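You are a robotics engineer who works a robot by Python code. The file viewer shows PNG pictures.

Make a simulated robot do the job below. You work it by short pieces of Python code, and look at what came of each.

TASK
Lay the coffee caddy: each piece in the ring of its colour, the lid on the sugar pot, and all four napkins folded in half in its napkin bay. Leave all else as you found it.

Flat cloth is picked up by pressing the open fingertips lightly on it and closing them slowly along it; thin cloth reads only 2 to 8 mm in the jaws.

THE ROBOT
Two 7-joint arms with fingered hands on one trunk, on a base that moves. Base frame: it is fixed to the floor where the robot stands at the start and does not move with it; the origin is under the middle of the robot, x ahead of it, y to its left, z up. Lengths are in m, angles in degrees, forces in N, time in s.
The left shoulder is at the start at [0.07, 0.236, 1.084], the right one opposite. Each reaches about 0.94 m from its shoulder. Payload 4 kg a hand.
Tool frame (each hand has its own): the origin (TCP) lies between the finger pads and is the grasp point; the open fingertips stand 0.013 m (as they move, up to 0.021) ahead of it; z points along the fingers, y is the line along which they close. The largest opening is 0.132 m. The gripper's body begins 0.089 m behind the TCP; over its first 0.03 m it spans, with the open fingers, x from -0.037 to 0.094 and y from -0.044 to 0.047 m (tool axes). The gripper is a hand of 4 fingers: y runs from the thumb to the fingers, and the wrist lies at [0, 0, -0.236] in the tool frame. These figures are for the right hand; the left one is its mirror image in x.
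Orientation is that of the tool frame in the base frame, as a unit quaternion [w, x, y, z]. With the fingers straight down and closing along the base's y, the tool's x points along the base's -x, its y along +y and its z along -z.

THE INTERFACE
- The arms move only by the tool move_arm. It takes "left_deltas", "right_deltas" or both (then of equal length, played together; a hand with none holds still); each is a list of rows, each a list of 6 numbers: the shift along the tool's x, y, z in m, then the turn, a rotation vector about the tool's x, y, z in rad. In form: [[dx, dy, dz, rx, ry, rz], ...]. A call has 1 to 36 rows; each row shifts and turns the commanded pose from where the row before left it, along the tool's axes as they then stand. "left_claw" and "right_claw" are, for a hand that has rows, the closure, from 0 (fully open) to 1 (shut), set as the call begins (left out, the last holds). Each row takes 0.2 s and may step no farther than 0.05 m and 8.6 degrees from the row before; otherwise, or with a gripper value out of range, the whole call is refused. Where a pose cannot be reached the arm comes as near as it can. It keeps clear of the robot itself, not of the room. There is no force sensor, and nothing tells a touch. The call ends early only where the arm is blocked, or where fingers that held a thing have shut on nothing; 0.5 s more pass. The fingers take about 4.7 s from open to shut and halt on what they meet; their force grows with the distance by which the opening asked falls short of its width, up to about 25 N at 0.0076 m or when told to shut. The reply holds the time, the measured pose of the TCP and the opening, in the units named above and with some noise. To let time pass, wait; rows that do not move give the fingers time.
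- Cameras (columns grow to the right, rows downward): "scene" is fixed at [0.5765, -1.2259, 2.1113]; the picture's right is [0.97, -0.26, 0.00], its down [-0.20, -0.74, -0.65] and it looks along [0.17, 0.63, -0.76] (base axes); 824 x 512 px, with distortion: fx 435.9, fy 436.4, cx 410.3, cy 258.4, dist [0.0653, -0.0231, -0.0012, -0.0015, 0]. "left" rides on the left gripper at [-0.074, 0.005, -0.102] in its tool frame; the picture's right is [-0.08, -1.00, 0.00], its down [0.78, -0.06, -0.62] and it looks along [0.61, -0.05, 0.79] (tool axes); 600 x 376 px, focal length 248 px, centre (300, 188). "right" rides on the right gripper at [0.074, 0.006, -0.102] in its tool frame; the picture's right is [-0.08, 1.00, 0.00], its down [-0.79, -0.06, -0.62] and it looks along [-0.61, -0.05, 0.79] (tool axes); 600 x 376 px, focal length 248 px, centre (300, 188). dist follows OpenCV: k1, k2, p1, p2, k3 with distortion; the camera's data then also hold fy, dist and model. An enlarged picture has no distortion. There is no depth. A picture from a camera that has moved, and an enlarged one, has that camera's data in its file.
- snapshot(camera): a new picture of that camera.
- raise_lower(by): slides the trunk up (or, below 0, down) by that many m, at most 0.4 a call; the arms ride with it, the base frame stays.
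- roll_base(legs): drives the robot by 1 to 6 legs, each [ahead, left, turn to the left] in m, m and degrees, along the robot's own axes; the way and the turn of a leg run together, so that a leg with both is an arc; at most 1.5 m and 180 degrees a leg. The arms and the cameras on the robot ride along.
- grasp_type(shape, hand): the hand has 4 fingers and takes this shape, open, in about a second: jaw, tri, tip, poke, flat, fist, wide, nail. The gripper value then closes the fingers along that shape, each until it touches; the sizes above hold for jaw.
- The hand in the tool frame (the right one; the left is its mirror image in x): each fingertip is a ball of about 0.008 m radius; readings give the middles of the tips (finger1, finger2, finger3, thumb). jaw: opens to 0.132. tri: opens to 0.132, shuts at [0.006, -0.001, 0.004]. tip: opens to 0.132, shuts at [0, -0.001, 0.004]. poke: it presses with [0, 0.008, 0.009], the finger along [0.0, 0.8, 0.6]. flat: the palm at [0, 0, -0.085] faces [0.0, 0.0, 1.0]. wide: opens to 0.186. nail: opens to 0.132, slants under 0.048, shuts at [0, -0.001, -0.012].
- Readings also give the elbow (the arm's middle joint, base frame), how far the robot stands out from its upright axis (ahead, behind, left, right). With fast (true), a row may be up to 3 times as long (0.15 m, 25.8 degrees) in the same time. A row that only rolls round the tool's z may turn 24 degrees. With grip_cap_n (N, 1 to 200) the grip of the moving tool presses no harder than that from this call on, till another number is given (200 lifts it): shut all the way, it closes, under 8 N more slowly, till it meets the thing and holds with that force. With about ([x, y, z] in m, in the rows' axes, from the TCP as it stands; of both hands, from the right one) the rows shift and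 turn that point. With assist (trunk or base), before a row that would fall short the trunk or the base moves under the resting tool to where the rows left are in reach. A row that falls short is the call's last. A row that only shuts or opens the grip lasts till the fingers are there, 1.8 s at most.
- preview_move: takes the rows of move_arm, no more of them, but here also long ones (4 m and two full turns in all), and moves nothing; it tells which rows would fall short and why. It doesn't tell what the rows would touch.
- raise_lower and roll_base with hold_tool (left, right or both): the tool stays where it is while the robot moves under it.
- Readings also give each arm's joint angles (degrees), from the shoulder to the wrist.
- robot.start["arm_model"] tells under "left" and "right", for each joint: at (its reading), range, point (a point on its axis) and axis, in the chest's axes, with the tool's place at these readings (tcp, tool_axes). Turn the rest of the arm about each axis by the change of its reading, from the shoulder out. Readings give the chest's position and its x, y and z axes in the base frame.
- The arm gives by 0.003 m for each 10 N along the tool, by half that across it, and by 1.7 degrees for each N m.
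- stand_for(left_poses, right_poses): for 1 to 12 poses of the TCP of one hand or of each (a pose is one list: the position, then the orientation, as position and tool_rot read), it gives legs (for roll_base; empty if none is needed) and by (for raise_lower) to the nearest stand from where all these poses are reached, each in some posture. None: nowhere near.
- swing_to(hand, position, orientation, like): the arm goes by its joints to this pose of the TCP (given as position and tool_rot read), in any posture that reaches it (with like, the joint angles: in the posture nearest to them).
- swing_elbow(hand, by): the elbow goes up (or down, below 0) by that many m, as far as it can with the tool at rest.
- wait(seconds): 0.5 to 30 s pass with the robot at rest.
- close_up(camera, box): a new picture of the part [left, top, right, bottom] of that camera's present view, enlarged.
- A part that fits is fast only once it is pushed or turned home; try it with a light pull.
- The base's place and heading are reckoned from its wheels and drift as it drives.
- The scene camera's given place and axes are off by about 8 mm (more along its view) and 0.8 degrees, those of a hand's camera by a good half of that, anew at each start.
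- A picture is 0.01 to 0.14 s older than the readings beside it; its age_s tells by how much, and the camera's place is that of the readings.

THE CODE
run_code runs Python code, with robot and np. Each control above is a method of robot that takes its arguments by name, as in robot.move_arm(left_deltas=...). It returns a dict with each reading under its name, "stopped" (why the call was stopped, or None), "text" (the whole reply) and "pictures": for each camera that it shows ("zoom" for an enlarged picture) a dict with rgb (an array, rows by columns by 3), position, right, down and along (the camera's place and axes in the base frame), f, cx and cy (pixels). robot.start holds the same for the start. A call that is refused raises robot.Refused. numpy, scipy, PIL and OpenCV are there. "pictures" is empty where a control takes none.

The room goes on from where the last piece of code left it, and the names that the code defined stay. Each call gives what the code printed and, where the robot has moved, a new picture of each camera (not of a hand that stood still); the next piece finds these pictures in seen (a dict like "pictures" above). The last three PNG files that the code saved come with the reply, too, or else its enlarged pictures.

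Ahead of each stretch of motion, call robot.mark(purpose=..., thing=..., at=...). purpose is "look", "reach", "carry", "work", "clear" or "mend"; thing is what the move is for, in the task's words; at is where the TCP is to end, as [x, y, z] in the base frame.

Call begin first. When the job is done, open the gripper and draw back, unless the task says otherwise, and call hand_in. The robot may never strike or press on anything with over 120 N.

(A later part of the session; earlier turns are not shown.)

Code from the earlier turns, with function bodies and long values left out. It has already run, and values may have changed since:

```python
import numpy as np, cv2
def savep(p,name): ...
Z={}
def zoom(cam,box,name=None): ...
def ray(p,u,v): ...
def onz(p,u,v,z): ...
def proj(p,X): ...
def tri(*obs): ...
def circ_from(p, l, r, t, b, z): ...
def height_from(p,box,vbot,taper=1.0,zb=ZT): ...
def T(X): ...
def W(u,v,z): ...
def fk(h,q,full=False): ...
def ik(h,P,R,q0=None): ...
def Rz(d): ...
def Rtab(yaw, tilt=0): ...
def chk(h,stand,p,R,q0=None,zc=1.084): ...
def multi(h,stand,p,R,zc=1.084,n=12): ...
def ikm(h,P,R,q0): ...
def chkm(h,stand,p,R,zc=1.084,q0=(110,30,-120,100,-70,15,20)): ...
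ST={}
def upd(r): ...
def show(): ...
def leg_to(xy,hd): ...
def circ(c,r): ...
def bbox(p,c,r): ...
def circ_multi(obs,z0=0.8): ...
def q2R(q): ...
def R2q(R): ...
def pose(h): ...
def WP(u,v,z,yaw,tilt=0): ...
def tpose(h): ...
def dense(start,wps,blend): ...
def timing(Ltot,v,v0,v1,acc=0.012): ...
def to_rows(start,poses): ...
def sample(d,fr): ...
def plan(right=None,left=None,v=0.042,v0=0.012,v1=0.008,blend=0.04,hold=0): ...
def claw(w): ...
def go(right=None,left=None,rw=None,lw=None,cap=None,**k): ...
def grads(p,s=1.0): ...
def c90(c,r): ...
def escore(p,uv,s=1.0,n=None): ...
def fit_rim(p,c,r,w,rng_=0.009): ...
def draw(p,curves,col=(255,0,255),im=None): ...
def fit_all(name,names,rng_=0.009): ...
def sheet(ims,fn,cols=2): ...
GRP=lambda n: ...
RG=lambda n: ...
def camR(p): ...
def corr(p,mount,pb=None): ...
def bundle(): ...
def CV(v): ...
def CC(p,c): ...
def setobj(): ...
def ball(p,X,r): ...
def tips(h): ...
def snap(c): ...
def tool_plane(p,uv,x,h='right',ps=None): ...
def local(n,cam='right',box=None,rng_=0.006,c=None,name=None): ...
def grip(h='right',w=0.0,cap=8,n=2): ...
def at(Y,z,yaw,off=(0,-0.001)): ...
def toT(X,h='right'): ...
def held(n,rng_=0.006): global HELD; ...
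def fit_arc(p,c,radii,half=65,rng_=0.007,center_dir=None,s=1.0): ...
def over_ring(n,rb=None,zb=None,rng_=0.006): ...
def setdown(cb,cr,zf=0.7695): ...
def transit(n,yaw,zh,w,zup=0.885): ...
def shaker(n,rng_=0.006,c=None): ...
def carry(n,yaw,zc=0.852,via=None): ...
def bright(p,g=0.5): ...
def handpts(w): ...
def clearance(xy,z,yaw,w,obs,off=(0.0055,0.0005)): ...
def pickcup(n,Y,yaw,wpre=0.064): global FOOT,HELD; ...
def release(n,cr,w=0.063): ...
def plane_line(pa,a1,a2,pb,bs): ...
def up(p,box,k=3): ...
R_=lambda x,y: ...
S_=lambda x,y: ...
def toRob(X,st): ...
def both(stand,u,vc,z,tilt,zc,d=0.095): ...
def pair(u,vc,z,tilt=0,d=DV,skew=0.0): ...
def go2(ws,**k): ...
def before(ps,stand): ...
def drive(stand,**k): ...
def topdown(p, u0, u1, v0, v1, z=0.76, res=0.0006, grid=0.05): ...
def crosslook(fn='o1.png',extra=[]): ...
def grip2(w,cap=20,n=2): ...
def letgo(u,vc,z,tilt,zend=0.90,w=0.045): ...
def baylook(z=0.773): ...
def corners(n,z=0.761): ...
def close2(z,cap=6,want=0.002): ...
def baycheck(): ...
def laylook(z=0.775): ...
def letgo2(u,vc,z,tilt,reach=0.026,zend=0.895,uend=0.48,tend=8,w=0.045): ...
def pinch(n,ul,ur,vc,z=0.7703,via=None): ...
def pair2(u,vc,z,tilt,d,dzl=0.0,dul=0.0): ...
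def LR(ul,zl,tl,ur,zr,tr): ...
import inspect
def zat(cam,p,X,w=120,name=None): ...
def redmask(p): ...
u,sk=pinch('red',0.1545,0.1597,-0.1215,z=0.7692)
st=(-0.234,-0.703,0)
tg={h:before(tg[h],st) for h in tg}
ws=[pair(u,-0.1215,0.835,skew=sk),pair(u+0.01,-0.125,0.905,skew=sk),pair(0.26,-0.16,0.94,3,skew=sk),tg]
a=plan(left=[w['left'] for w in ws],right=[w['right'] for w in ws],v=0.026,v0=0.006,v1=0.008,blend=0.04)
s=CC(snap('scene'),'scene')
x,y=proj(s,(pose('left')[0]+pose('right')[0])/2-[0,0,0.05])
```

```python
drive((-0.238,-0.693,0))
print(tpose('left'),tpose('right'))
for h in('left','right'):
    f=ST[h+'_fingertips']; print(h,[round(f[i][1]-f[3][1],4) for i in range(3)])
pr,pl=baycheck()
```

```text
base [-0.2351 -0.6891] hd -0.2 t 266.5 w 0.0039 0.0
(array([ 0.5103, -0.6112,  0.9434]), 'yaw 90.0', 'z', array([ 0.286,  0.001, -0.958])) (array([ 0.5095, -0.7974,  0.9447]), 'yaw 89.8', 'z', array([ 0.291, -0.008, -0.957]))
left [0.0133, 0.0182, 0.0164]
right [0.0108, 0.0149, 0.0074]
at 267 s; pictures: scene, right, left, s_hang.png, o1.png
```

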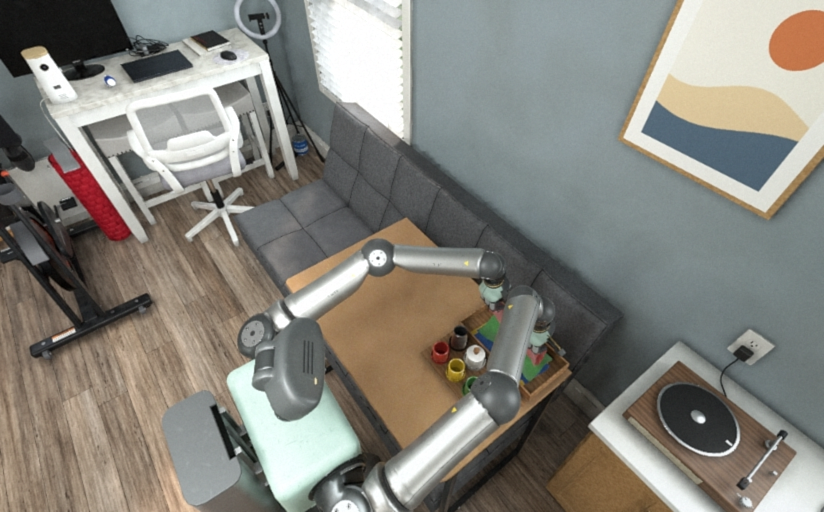

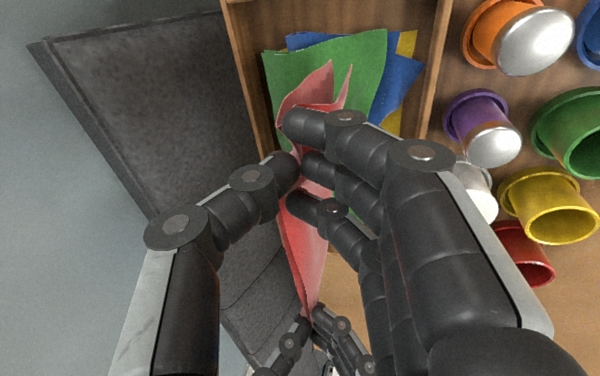

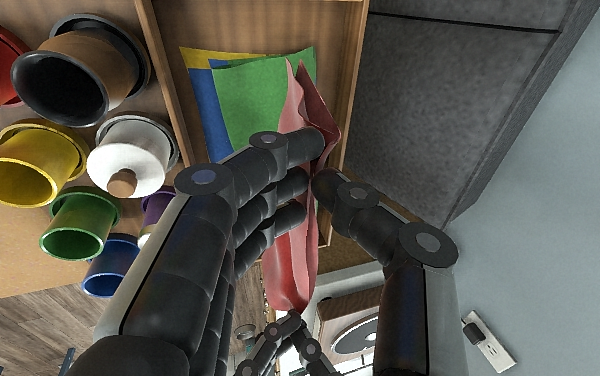

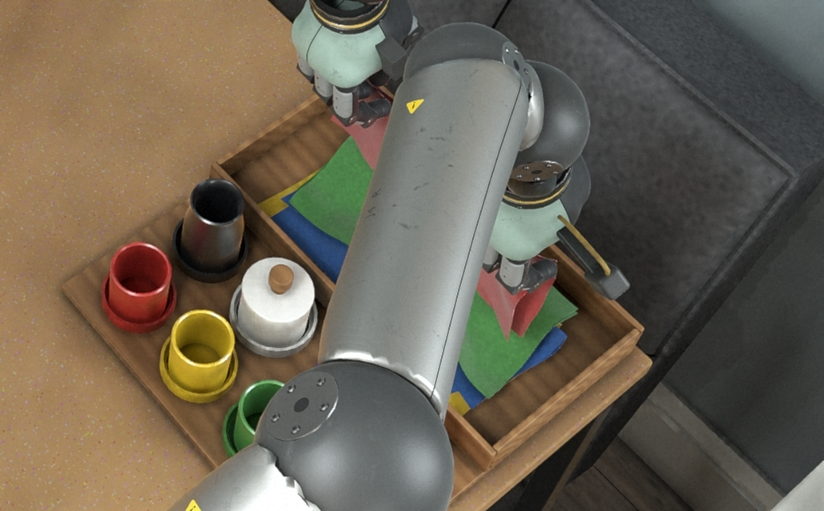

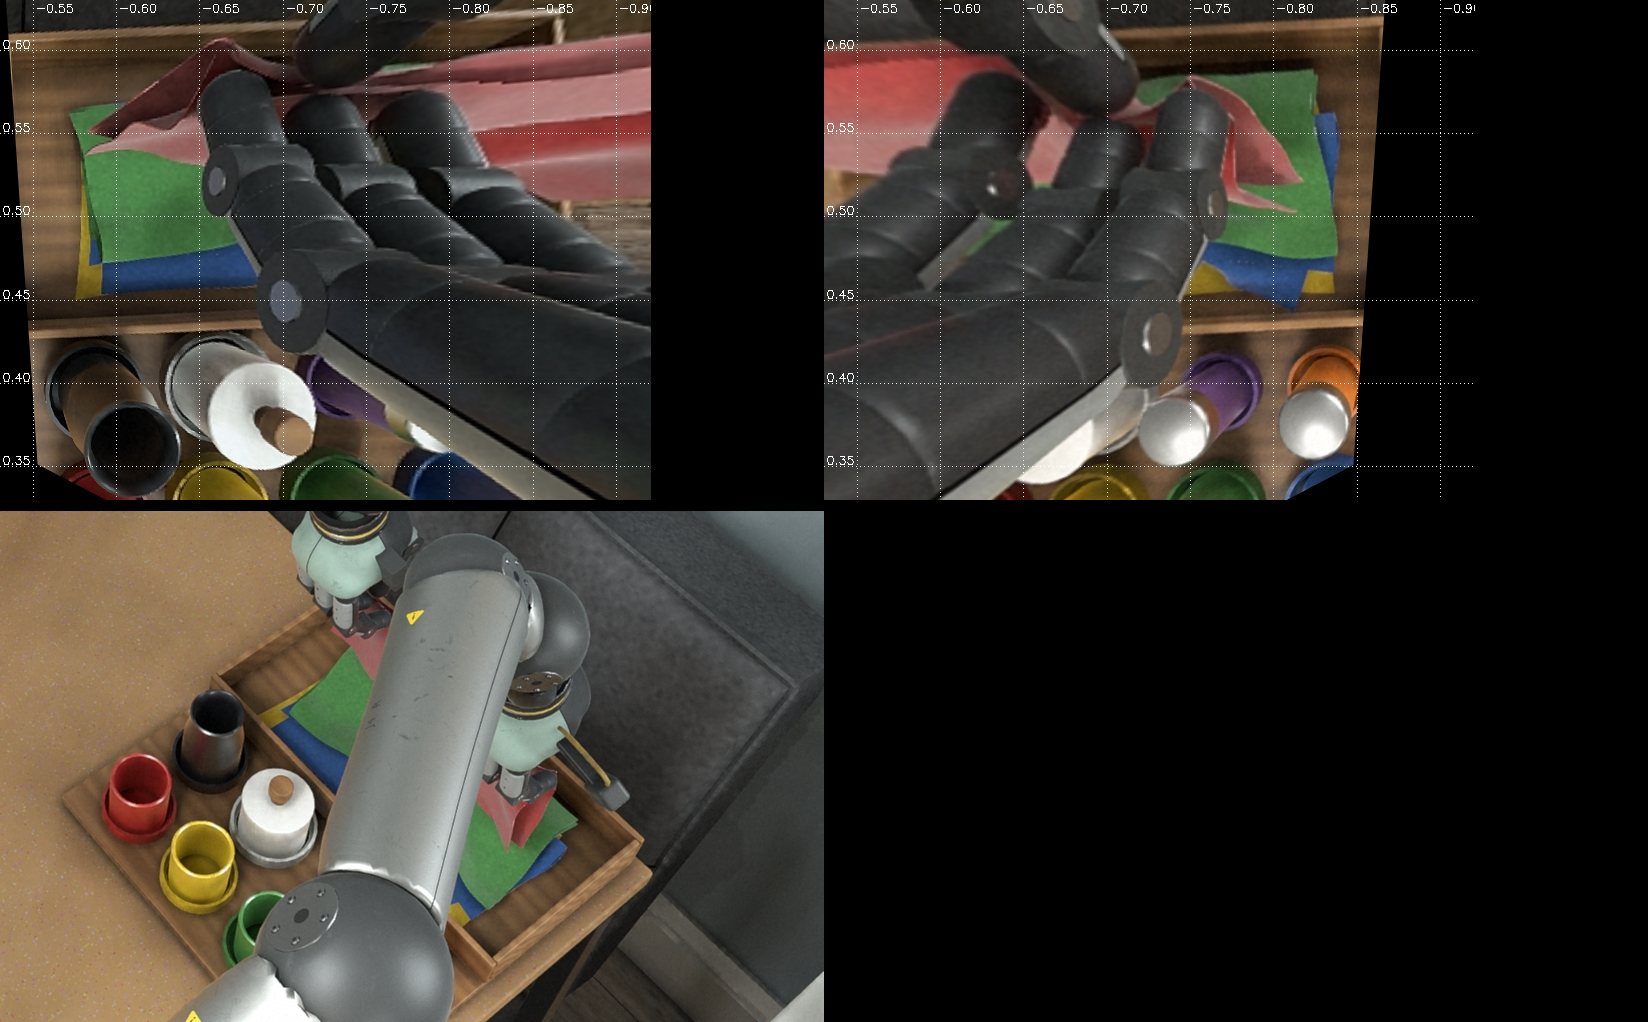

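```python
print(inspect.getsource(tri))
ps=CC(Z['s_hang'],'scene')
for nm,a,b in[('R near',(352,63),(507,342)),('R far',(331,59),(524,336)),('green far right',(262,52),(578,313)),('green near right',(387,28),(487,398))]:
    r=tri([(pr,*a),(ps,*b)]) if True else None
    print(nm,r if not isinstance(r,tuple) else (T(r[0]).round(4),r[1:]))
```

```text
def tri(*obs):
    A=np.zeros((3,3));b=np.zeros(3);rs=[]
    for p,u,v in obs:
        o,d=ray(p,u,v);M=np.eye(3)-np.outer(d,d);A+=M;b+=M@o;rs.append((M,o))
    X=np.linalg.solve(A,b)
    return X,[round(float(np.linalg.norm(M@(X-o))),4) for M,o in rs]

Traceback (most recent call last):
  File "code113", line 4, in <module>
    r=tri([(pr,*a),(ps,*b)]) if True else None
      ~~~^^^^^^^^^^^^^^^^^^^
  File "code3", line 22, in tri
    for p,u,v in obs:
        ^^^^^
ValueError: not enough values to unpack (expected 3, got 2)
at 267 s; pictures: none, as the robot has not moved
```

```python
for nm,a,b in[('R near',(352,63),(507,342)),('R far',(331,59),(524,336)),('green far right',(262,52),(578,313)),('green near right',(387,28),(487,398))]:
    X,e=tri((pr,*a),(ps,*b)); print(nm,T(X).round(4),e)
for nm,a,b in[('green near left',(211,69),(290,203)),('yellow near left',(180,46),(259,204))]:
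    X,e=tri((pl,*a),(ps,*b)); print(nm,T(X).round(4),e)
# left corners assuming v about -0.585
for nm,a in[('L near',(288,57)),('L far',(301,58))]:
    for z in(0.82,0.83,0.84): print(nm,z,T(onz(pl,*a,z)).round(4))
za=zoom('left',[250,40,370,180]); zb=zoom('right',[260,45,380,185]); zc=zoom('scene',[515,325,560,370])
sheet([za['rgb'],zb['rgb'],zc['rgb']],'o1.png')
```

```text
R near [ 0.5023 -0.8258  0.8075] [0.0106, 0.0106]
R far [ 0.5227 -0.8276  0.7974] [0.0111, 0.0111]
green far right [ 0.6746 -0.8037  0.6228] [0.0105, 0.0105]
green near right [ 0.4793 -0.8414  0.7523] [0.0087, 0.0087]
green near left [ 0.4742 -0.6071  0.7428] [0.0042, 0.0042]
yellow near left [ 0.4495 -0.5887  0.7423] [0.0068, 0.0068]
L near 0.82 [ 0.5344 -0.5769  0.82  ]
L near 0.83 [ 0.5318 -0.5751  0.83  ]
L near 0.84 [ 0.5292 -0.5733  0.84  ]
L far 0.82 [ 0.5457 -0.5774  0.82  ]
L far 0.83 [ 0.5426 -0.5756  0.83  ]
L far 0.84 [ 0.5395 -0.5737  0.84  ]
at 267 s; pictures: o1.png
```

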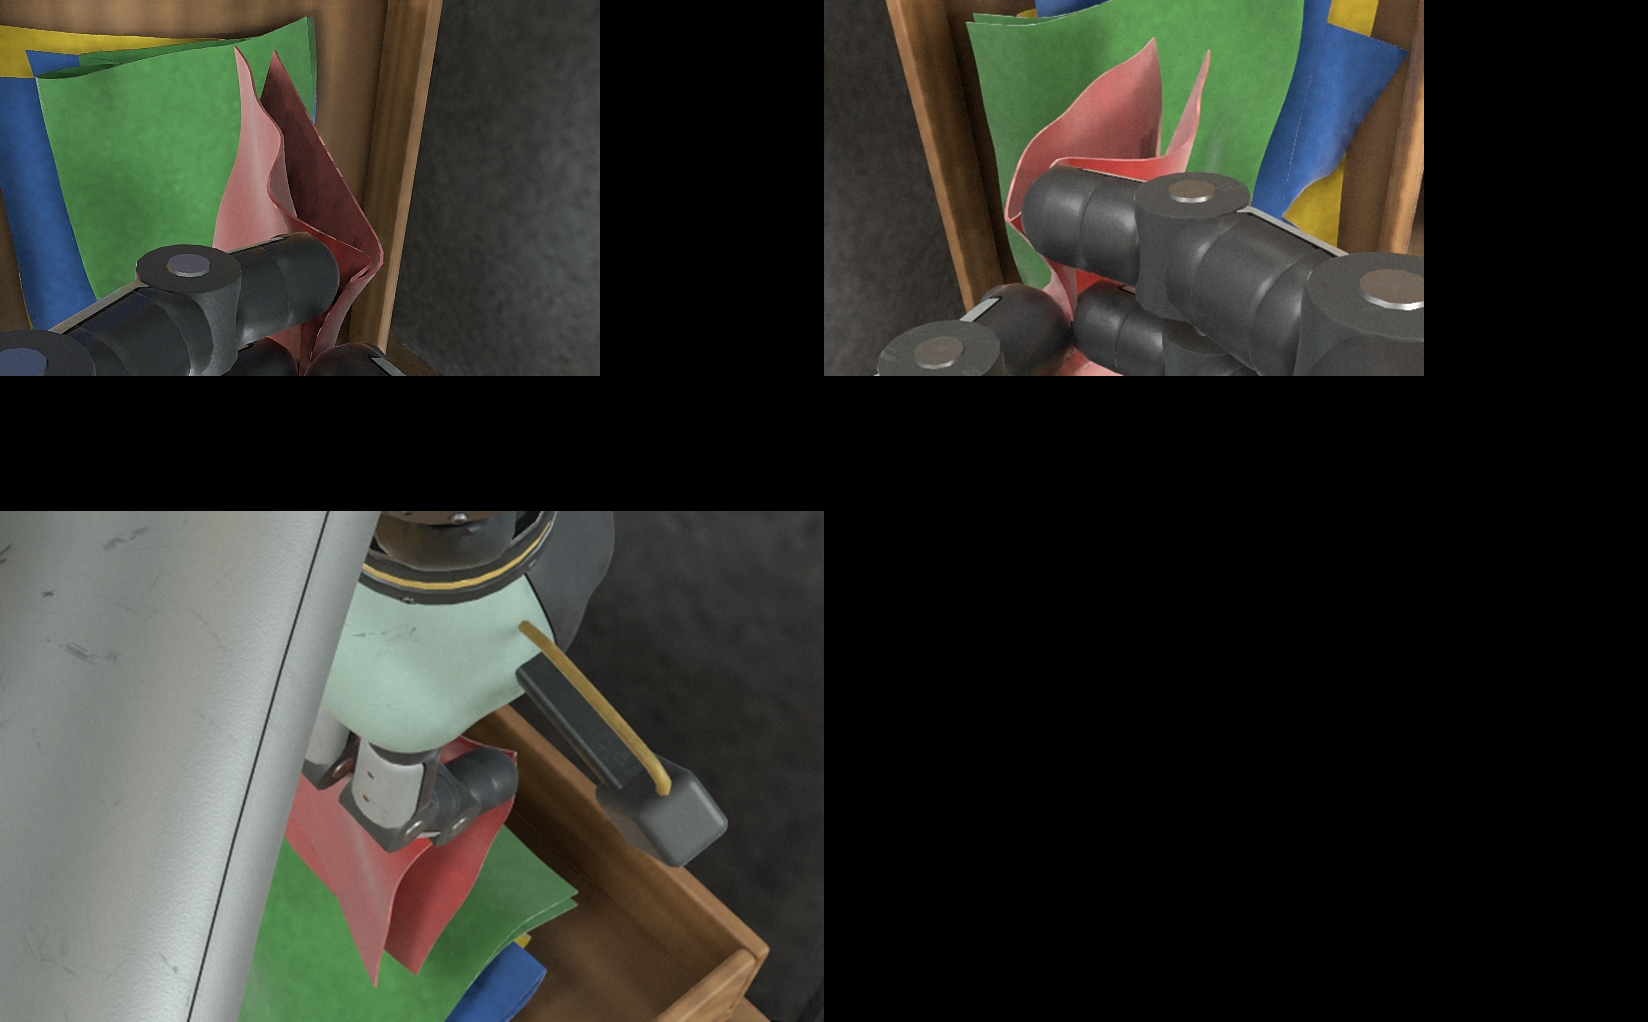

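```python
VC=-0.705; DG=0.093
go2([LR(0.540,0.945,22,0.546,0.945,22),LR(0.562,0.928,27,0.574,0.926,28)],v=0.016,v0=0.006,v1=0.004)
pr,pl=CC(snap('right'),'right'),CC(snap('left'),'left')
za=zoom('left',[220,10,400,160]); zb=zoom('right',[220,10,400,160]); zc=zoom('scene',[470,290,580,400])
sheet([za['rgb'],zb['rgb'],zc['rgb'],topdown(pl,0.43,0.64,-0.74,-0.53,z=0.801,res=0.0005),topdown(pr,0.43,0.64,-0.89,-0.68,z=0.801,res=0.0005)],'o1.png')
```

```text
right n 6 [ 0.5744 -0.7974  0.926 ] yaw 90.1 z [ 0.471 -0.001 -0.882] err mm [0.4 0.6 0. ] w 0.0 q [111.0, 4.0, -127.0, 50.0, -55.0, 16.0, -36.0]
left n 6 [ 0.5616 -0.6116  0.9285] yaw 89.9 z [ 0.454  0.004 -0.891] err mm [-0.4  0.4  0.5] w 0.0039 q [111.0, 2.0, -127.0, 51.0, -56.0, 17.0, -33.0]
at 271 s; pictures: scene, right, left, o1.png
```

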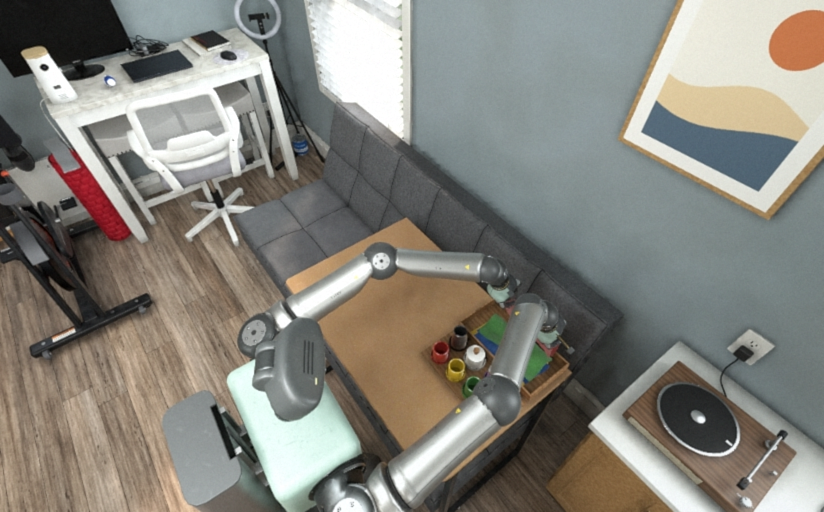

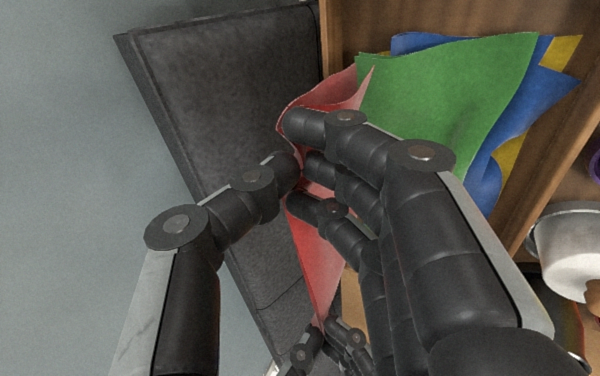

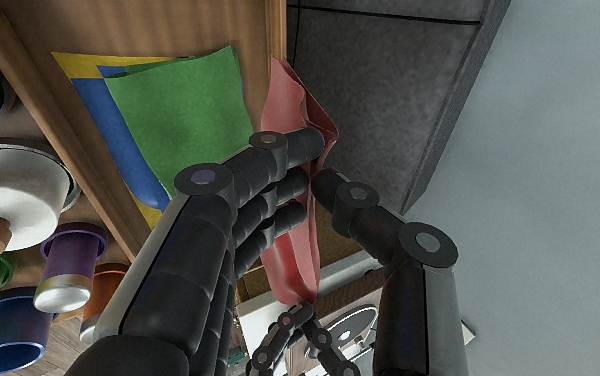

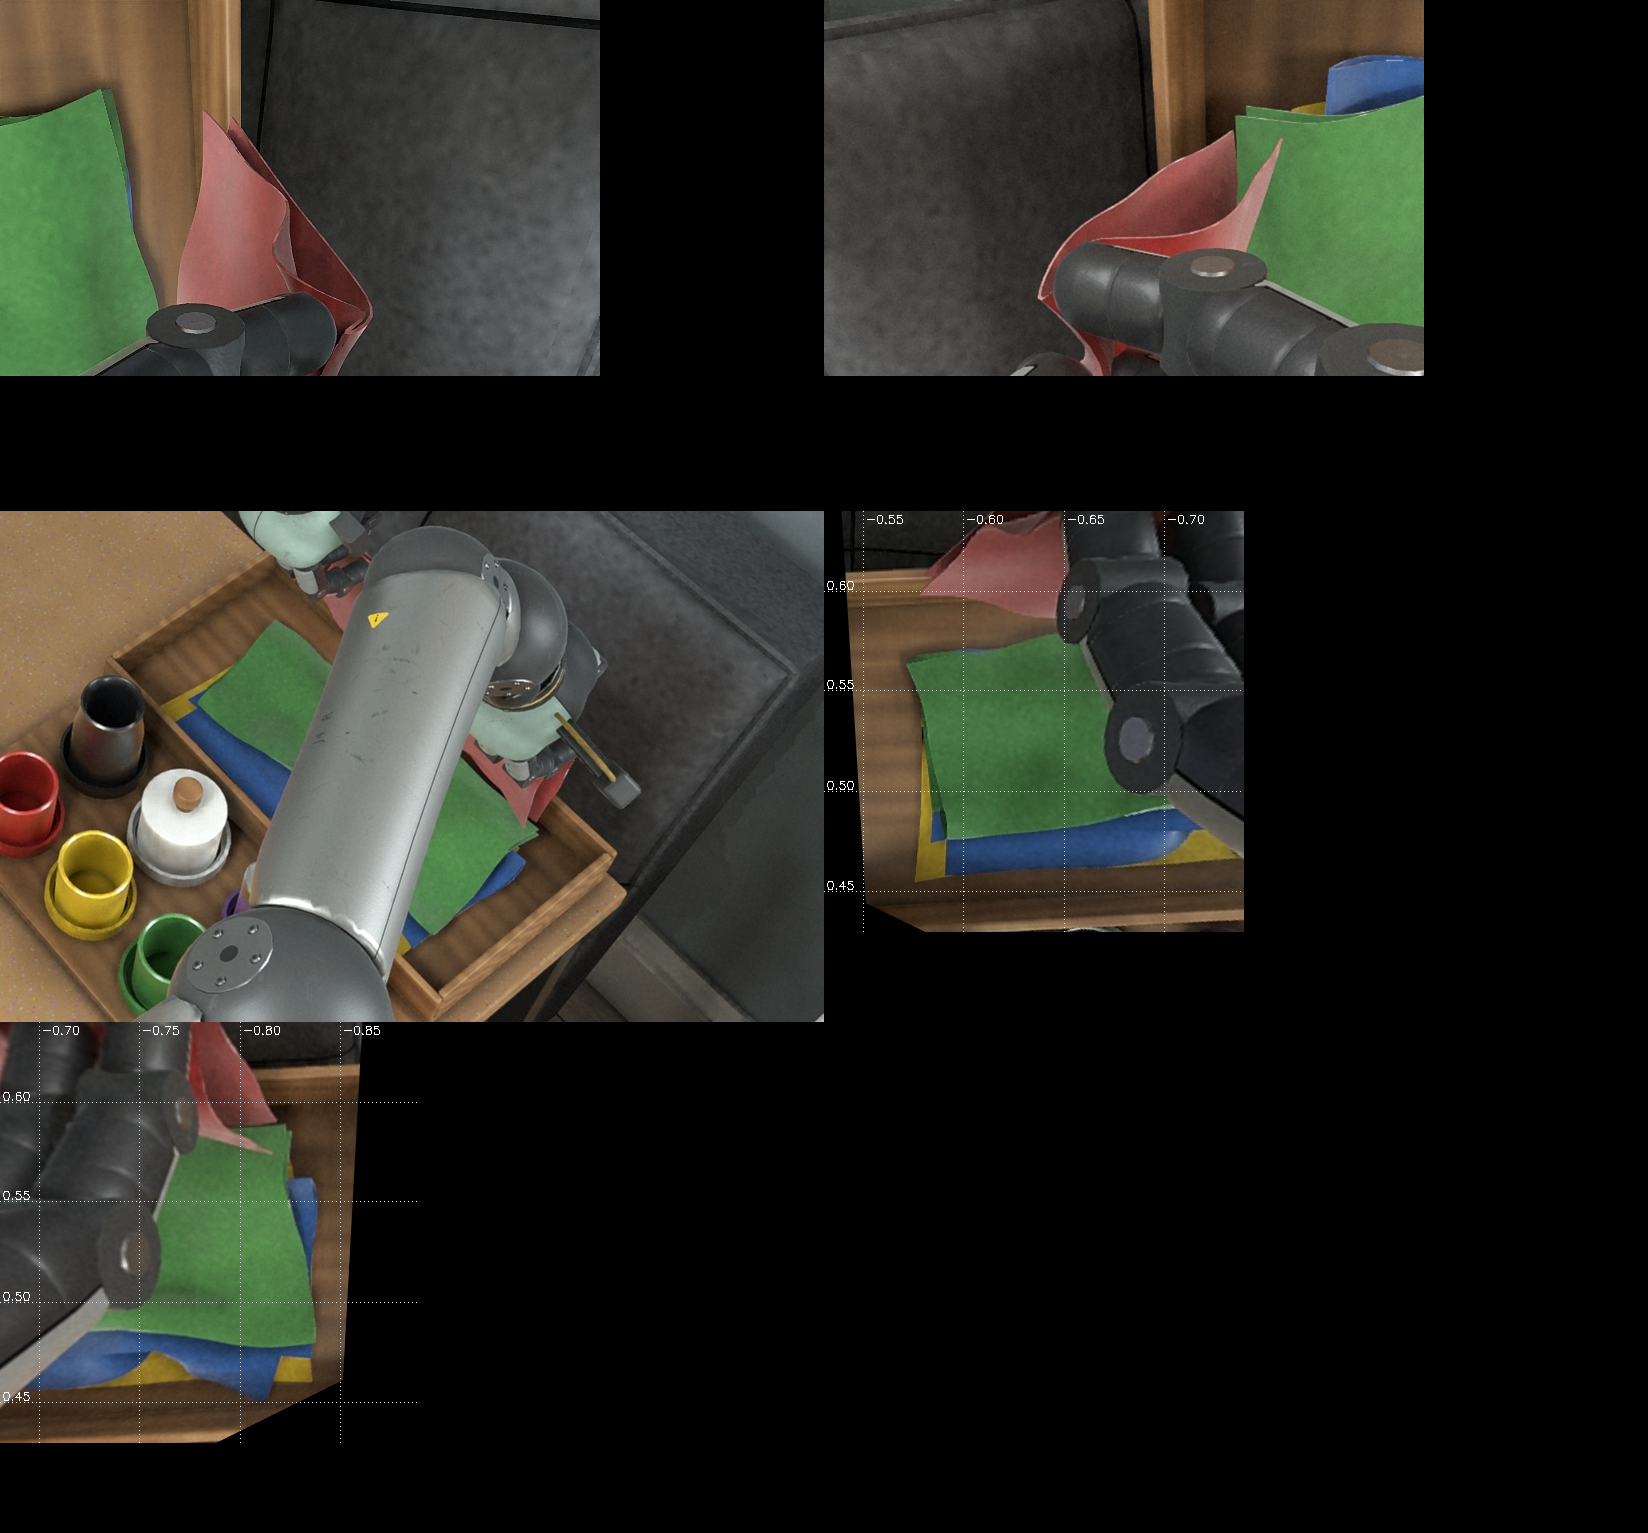

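```python
go2([LR(0.551,0.922,26,0.572,0.920,28),LR(0.547,0.898,25,0.568,0.900,27)],v=0.010,v0=0.005,v1=0.004,blend=0.01)
def lk():
    global pr,pl
    pr,pl=CC(snap('right'),'right'),CC(snap('left'),'left')
    za=zoom('left',[200,10,400,160]); zb=zoom('right',[220,10,420,160]); zc=zoom('scene',[470,290,580,400])
    sheet([za['rgb'],zb['rgb'],zc['rgb'],np.hstack([topdown(pl,0.43,0.64,-0.74,-0.53,z=0.785,res=0.0005),topdown(pr,0.43,0.64,-0.89,-0.68,z=0.785,res=0.0005)])],'o1.png')
lk()
```

```text
right n 5 [ 0.5678 -0.7983  0.8997] yaw 90.1 z [ 0.451  0.001 -0.892] err mm [-0.2 -0.3 -0.3] w 0.0 q [109.0, 5.0, -127.0, 52.0, -54.0, 15.0, -35.0]
left n 5 [ 0.5471 -0.6125  0.8974] yaw 90.0 z [ 0.428 -0.004 -0.904] err mm [ 0.1 -0.5 -0.6] w 0.0039 q [110.0, 4.0, -126.0, 56.0, -56.0, 14.0, -32.0]
at 276 s; pictures: scene, right, left, o1.png
```

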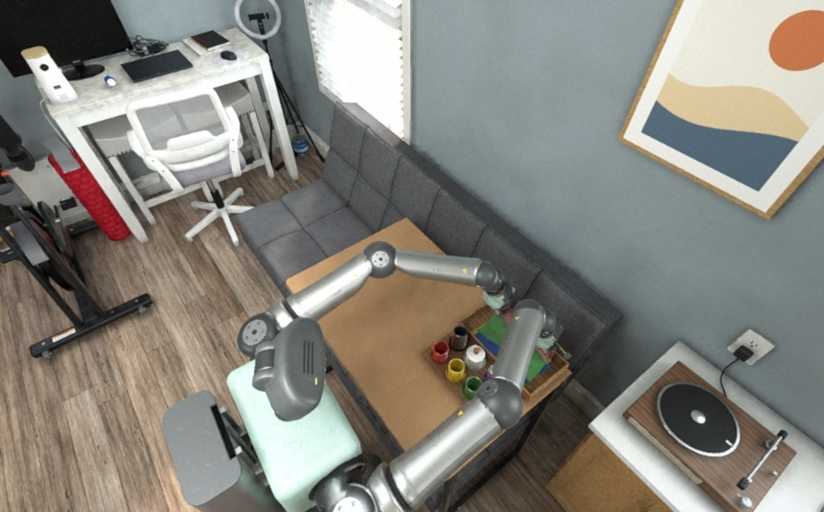

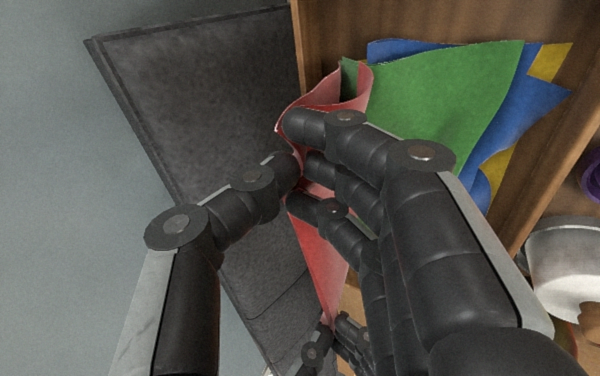

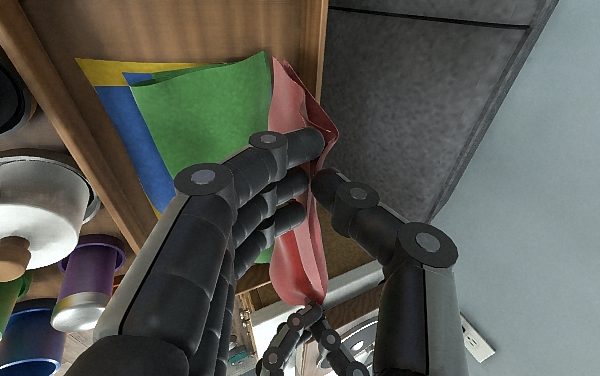

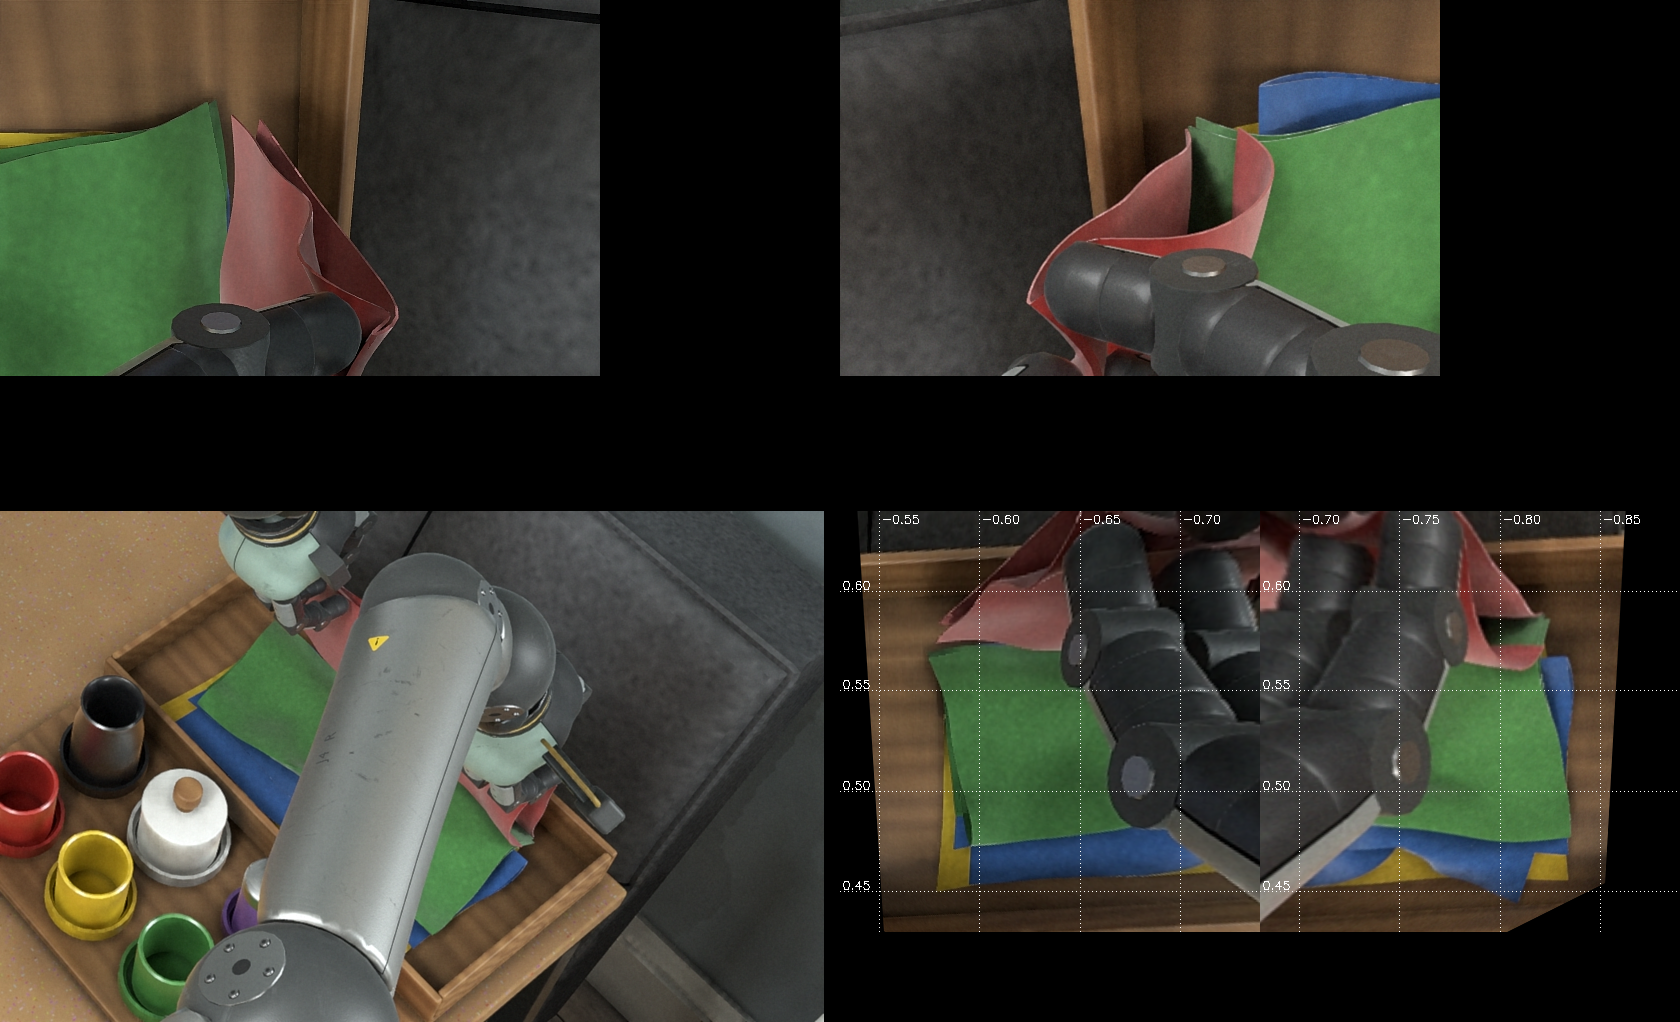

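```python
for a in[(0.477,0.81,-1),(0.472,0.81,-4),(0.46,0.86,-2)]: print(a,both((-0.2351,-0.6891,-0.2),a[0],VC,a[1],a[2],1.125))
ws=[LR(0.553,0.880,25,0.556,0.882,24),LR(0.536,0.858,19,0.535,0.861,19),LR(0.509,0.832,10,0.507,0.836,10),LR(0.488,0.816,3,0.486,0.819,3)]
a=plan(left=[w['left'] for w in ws],right=[w['right'] for w in ws],v=0.012,v0=0.005,v1=0.004,blend=0.015)
pv=robot.preview_move(**a)['text'].split('\n')[0]; print(pv)
if 'every row' in pv:
    go2(ws,v=0.012,v0=0.005,v1=0.004,blend=0.015)
    pr,pl=CC(snap('right'),'right'),CC(snap('left'),'left')
    crosslook(extra=[zoom('scene',[470,290,580,400])['rgb'],np.hstack([topdown(pl,0.42,0.63,-0.74,-0.53,z=0.785,res=0.0005),topdown(pr,0.42,0.63,-0.89,-0.68,z=0.785,res=0.0005)])])
```

```text
(0.477, 0.81, -1) 0/27!5 0/26!2
(0.472, 0.81, -4) 0/28!10 0/28!8
(0.46, 0.86, -2) 0/31 4/31
every row is in reach
right n 13 [ 0.4851 -0.7975  0.8194] yaw 90.0 z [ 0.052  0.002 -0.999] err mm [-0.9  0.5  0.4] w 0.0 q [100.0, -5.0, -134.0, 34.0, -67.0, 40.0, -46.0]
left n 13 [ 0.4877 -0.6118  0.8175] yaw 90.0 z [ 0.053  0.    -0.999] err mm [-0.3  0.2  1.5] w 0.0039 q [98.0, -10.0, -140.0, 29.0, -65.0, 46.0, -43.0]
at 280 s; pictures: scene, right, left, o1.png
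```

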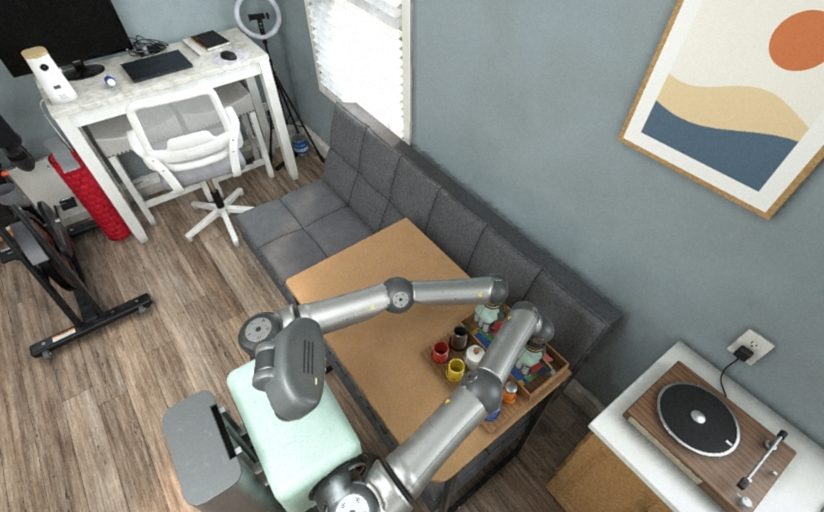

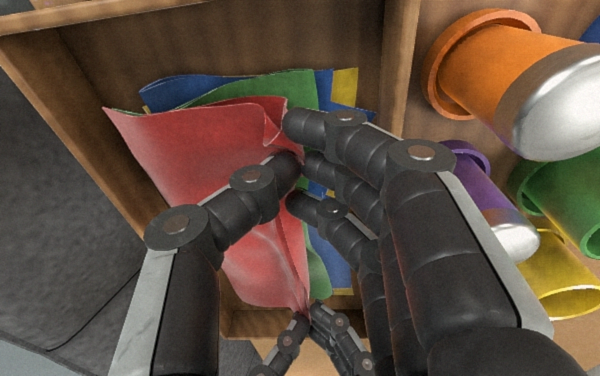

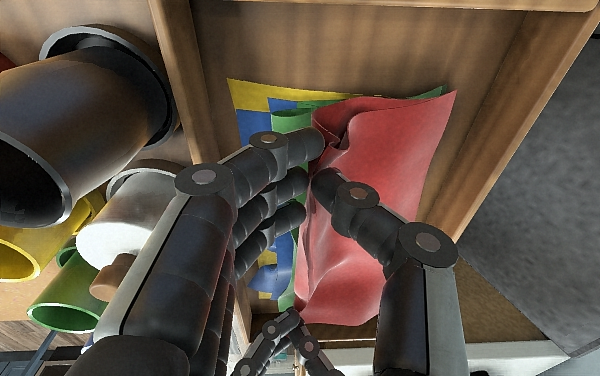

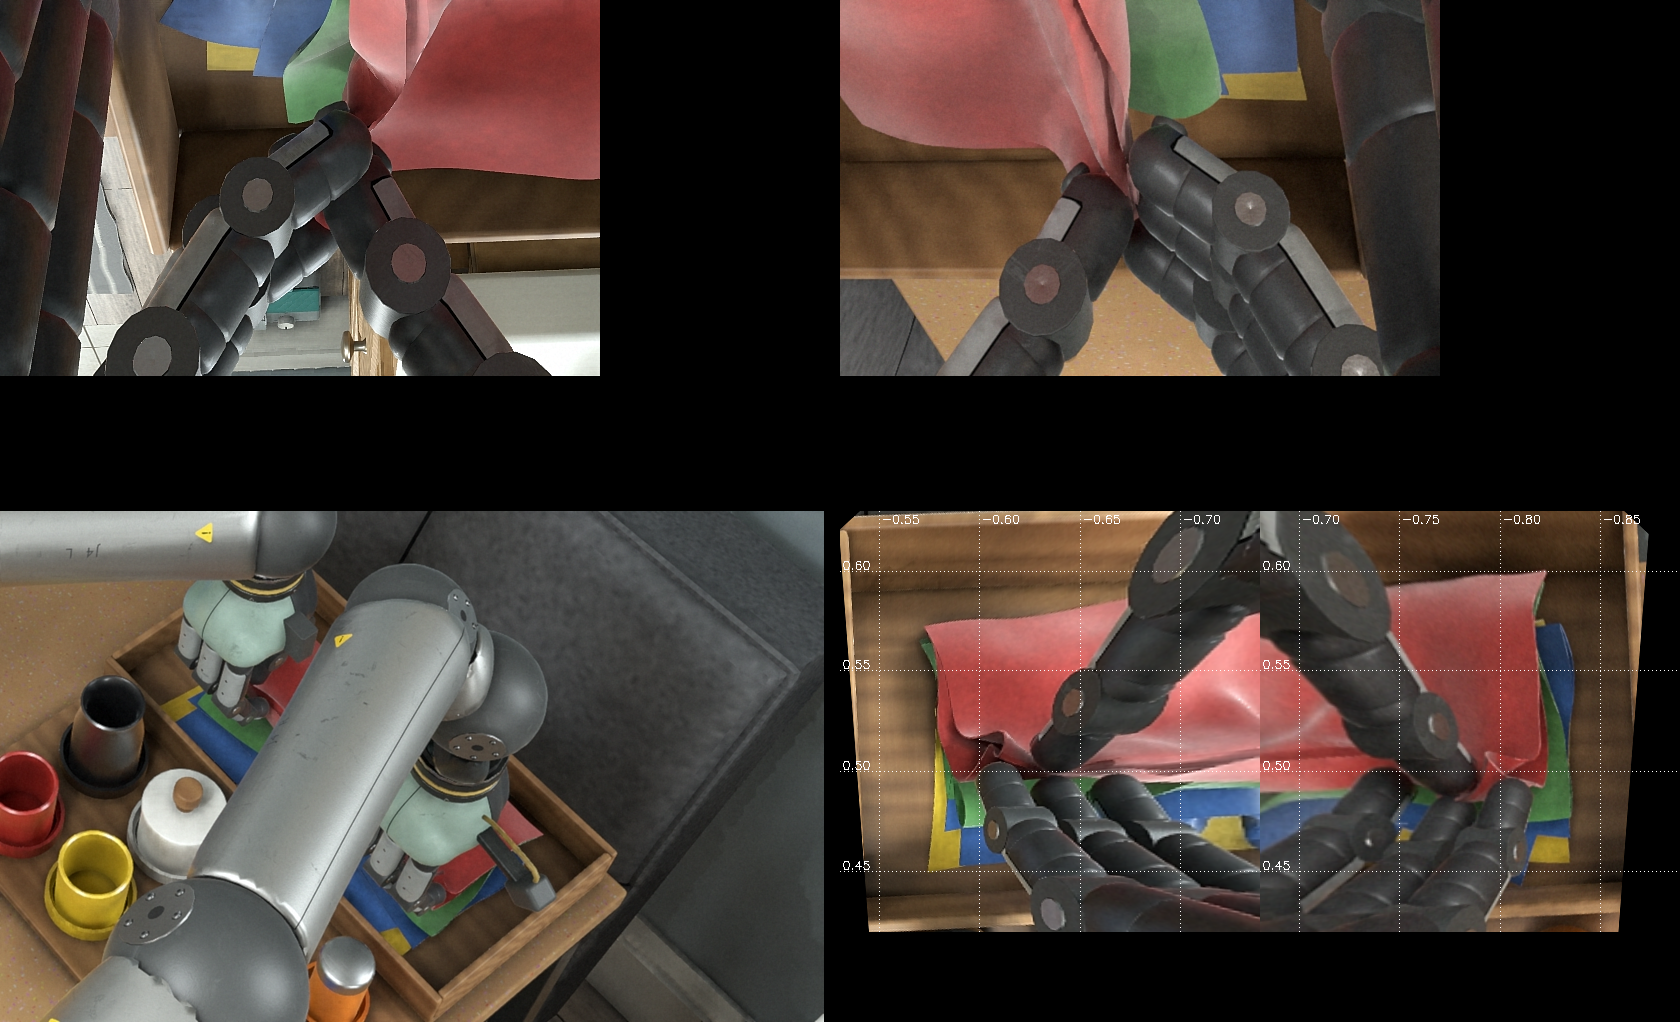

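```python
def intool(p,h,px,py,xp):
    P,Rm=pose(h); o,d=ray(p,px,py); o=Rm.T@(o-P); d=Rm.T@d
    return o+d*(xp-o[0])/d[0]
for nm,px in[('distal',(265,139)),('mid',(201,178)),('mid outer',(174,182)),('prox outer',(100,335))]:
    X=intool(pl,'left',*px,-0.034); print('L',nm,X.round(4),T(pose('left')[0]+pose('left')[1]@X).round(4))
for nm,px in[('distal',(344,118)),('mid',(421,153)),('mid outer',(455,158)),('prox outer',(552,325))]:
    X=intool(pr,'right',*px,0.034); print('R',nm,X.round(4),T(pose('right')[0]+pose('right')[1]@X).round(4))
print('jug rim',[T(onz(pl,x,y,0.856)).round(4) for x,y in[(75,200),(68,180),(70,215),(50,160)]])
print('orange cap',[T(onz(pr,x,y,z)).round(4) for x,y,z in[(516,140,0.835),(520,115,0.835),(497,120,0.82)]])
print('purple cap',[T(onz(pr,x,y,z)).round(4) for x,y,z in[(497,240,0.835),(515,243,0.843)]])
za=zoom('left',[280,70,400,190]); zb=zoom('right',[210,70,330,190]); zc=zoom('left',[380,60,480,140]); zd=zoom('right',[80,70,180,150])
sheet([za['rgb'],zb['rgb'],zc['rgb'],zd['rgb']],'o1.png')
```

```text
L distal [-0.034   0.0141 -0.0248] [ 0.4724 -0.5778  0.8416]
L mid [-0.034   0.028  -0.0496] [ 0.4571 -0.5778  0.8655]
L mid outer [-0.034   0.0341 -0.052 ] [ 0.451  -0.5778  0.8676]
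L prox outer [-0.034   0.0299 -0.088 ] [ 0.4532 -0.5779  0.9038]
R distal [ 0.034   0.0179 -0.0198] [ 0.4662 -0.8315  0.8381]
R mid [ 0.034   0.0344 -0.0455] [ 0.4484 -0.8316  0.863 ]
R mid outer [ 0.034   0.0415 -0.0489] [ 0.4411 -0.8316  0.866 ]
R prox outer [ 0.034   0.0347 -0.0883] [ 0.4459 -0.8317  0.9057]
jug rim [array([ 0.4123, -0.5953,  0.856 ]), array([ 0.4139, -0.5872,  0.856 ]), array([ 0.4076, -0.6021,  0.856 ]), array([ 0.4124, -0.5802,  0.856 ])]
orange cap [array([ 0.4026, -0.818 ,  0.835 ]), array([ 0.4056, -0.8278,  0.835 ]), array([ 0.4016, -0.8191,  0.82  ])]
purple cap [array([ 0.3864, -0.7603,  0.835 ]), array([ 0.3858, -0.768 ,  0.843 ])]
at 280 s; pictures: o1.png
```

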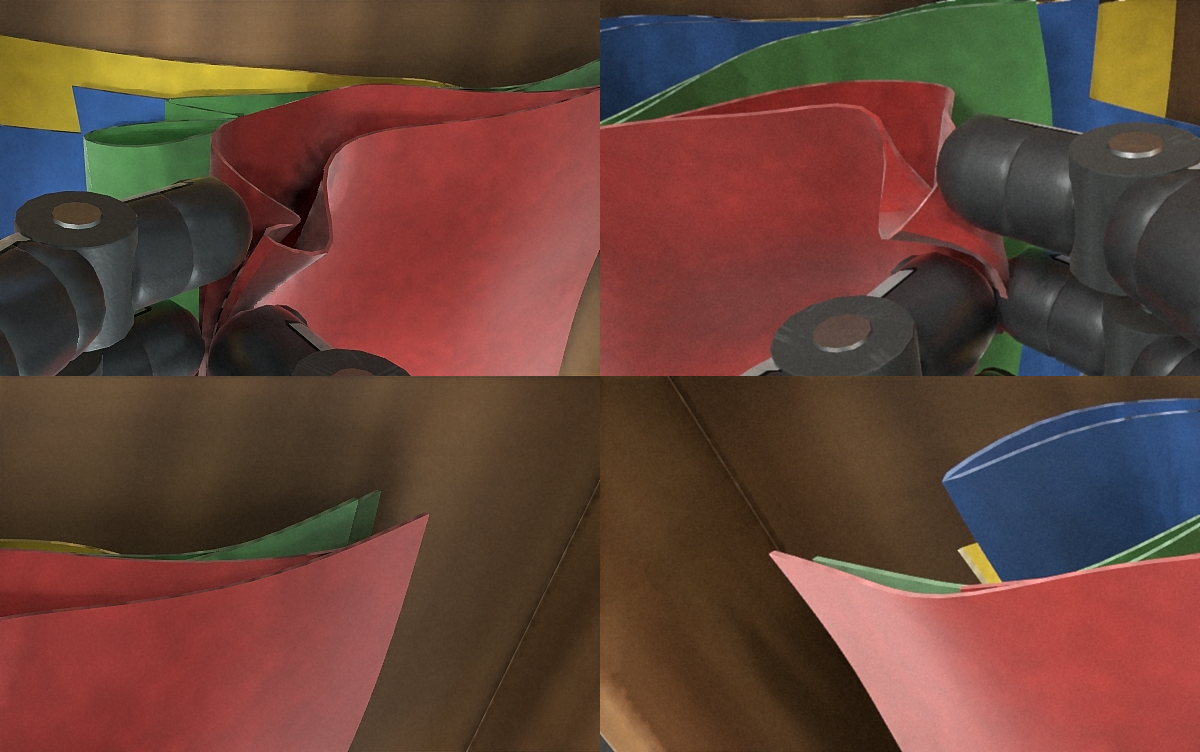

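```python
ws=[LR(0.466,0.817,2,0.470,0.816,2)]
a=plan(left=[w['left'] for w in ws],right=[w['right'] for w in ws],v=0.007,v0=0.004,v1=0.003)
pv=robot.preview_move(**a)['text'].split('\n')[0]; print(pv)
if 'every row' in pv:
    go2(ws,v=0.007,v0=0.004,v1=0.003)
    pr,pl=CC(snap('right'),'right'),CC(snap('left'),'left')
    za=zoom('left',[280,60,480,185]); zb=zoom('right',[130,60,330,185])
    crosslook(extra=[za['rgb'],zb['rgb']])
    for nm,px in[('mid outer',(174,182))]:
        X=intool(pl,'left',*px,-0.034); print('L',nm,X.round(4),T(pose('left')[0]+pose('left')[1]@X).round(4))
```

```text
every row is in reach
right n 4 [ 0.47   -0.7985  0.8157] yaw 90.0 z [ 0.04   0.001 -0.999] err mm [ 0.  -0.5 -0.3] w 0.0 q [101.0, -1.0, -129.0, 41.0, -69.0, 34.0, -44.0]
left n 4 [ 0.4661 -0.6123  0.8168] yaw 90.0 z [ 0.033  0.001 -0.999] err mm [ 0.1 -0.3 -0.2] w 0.0039 q [101.0, -5.0, -130.0, 39.0, -69.0, 36.0, -42.0]
L mid outer [-0.034   0.034  -0.0521] [ 0.4304 -0.5784  0.8677]
at 282 s; pictures: scene, right, left, o1.png
```

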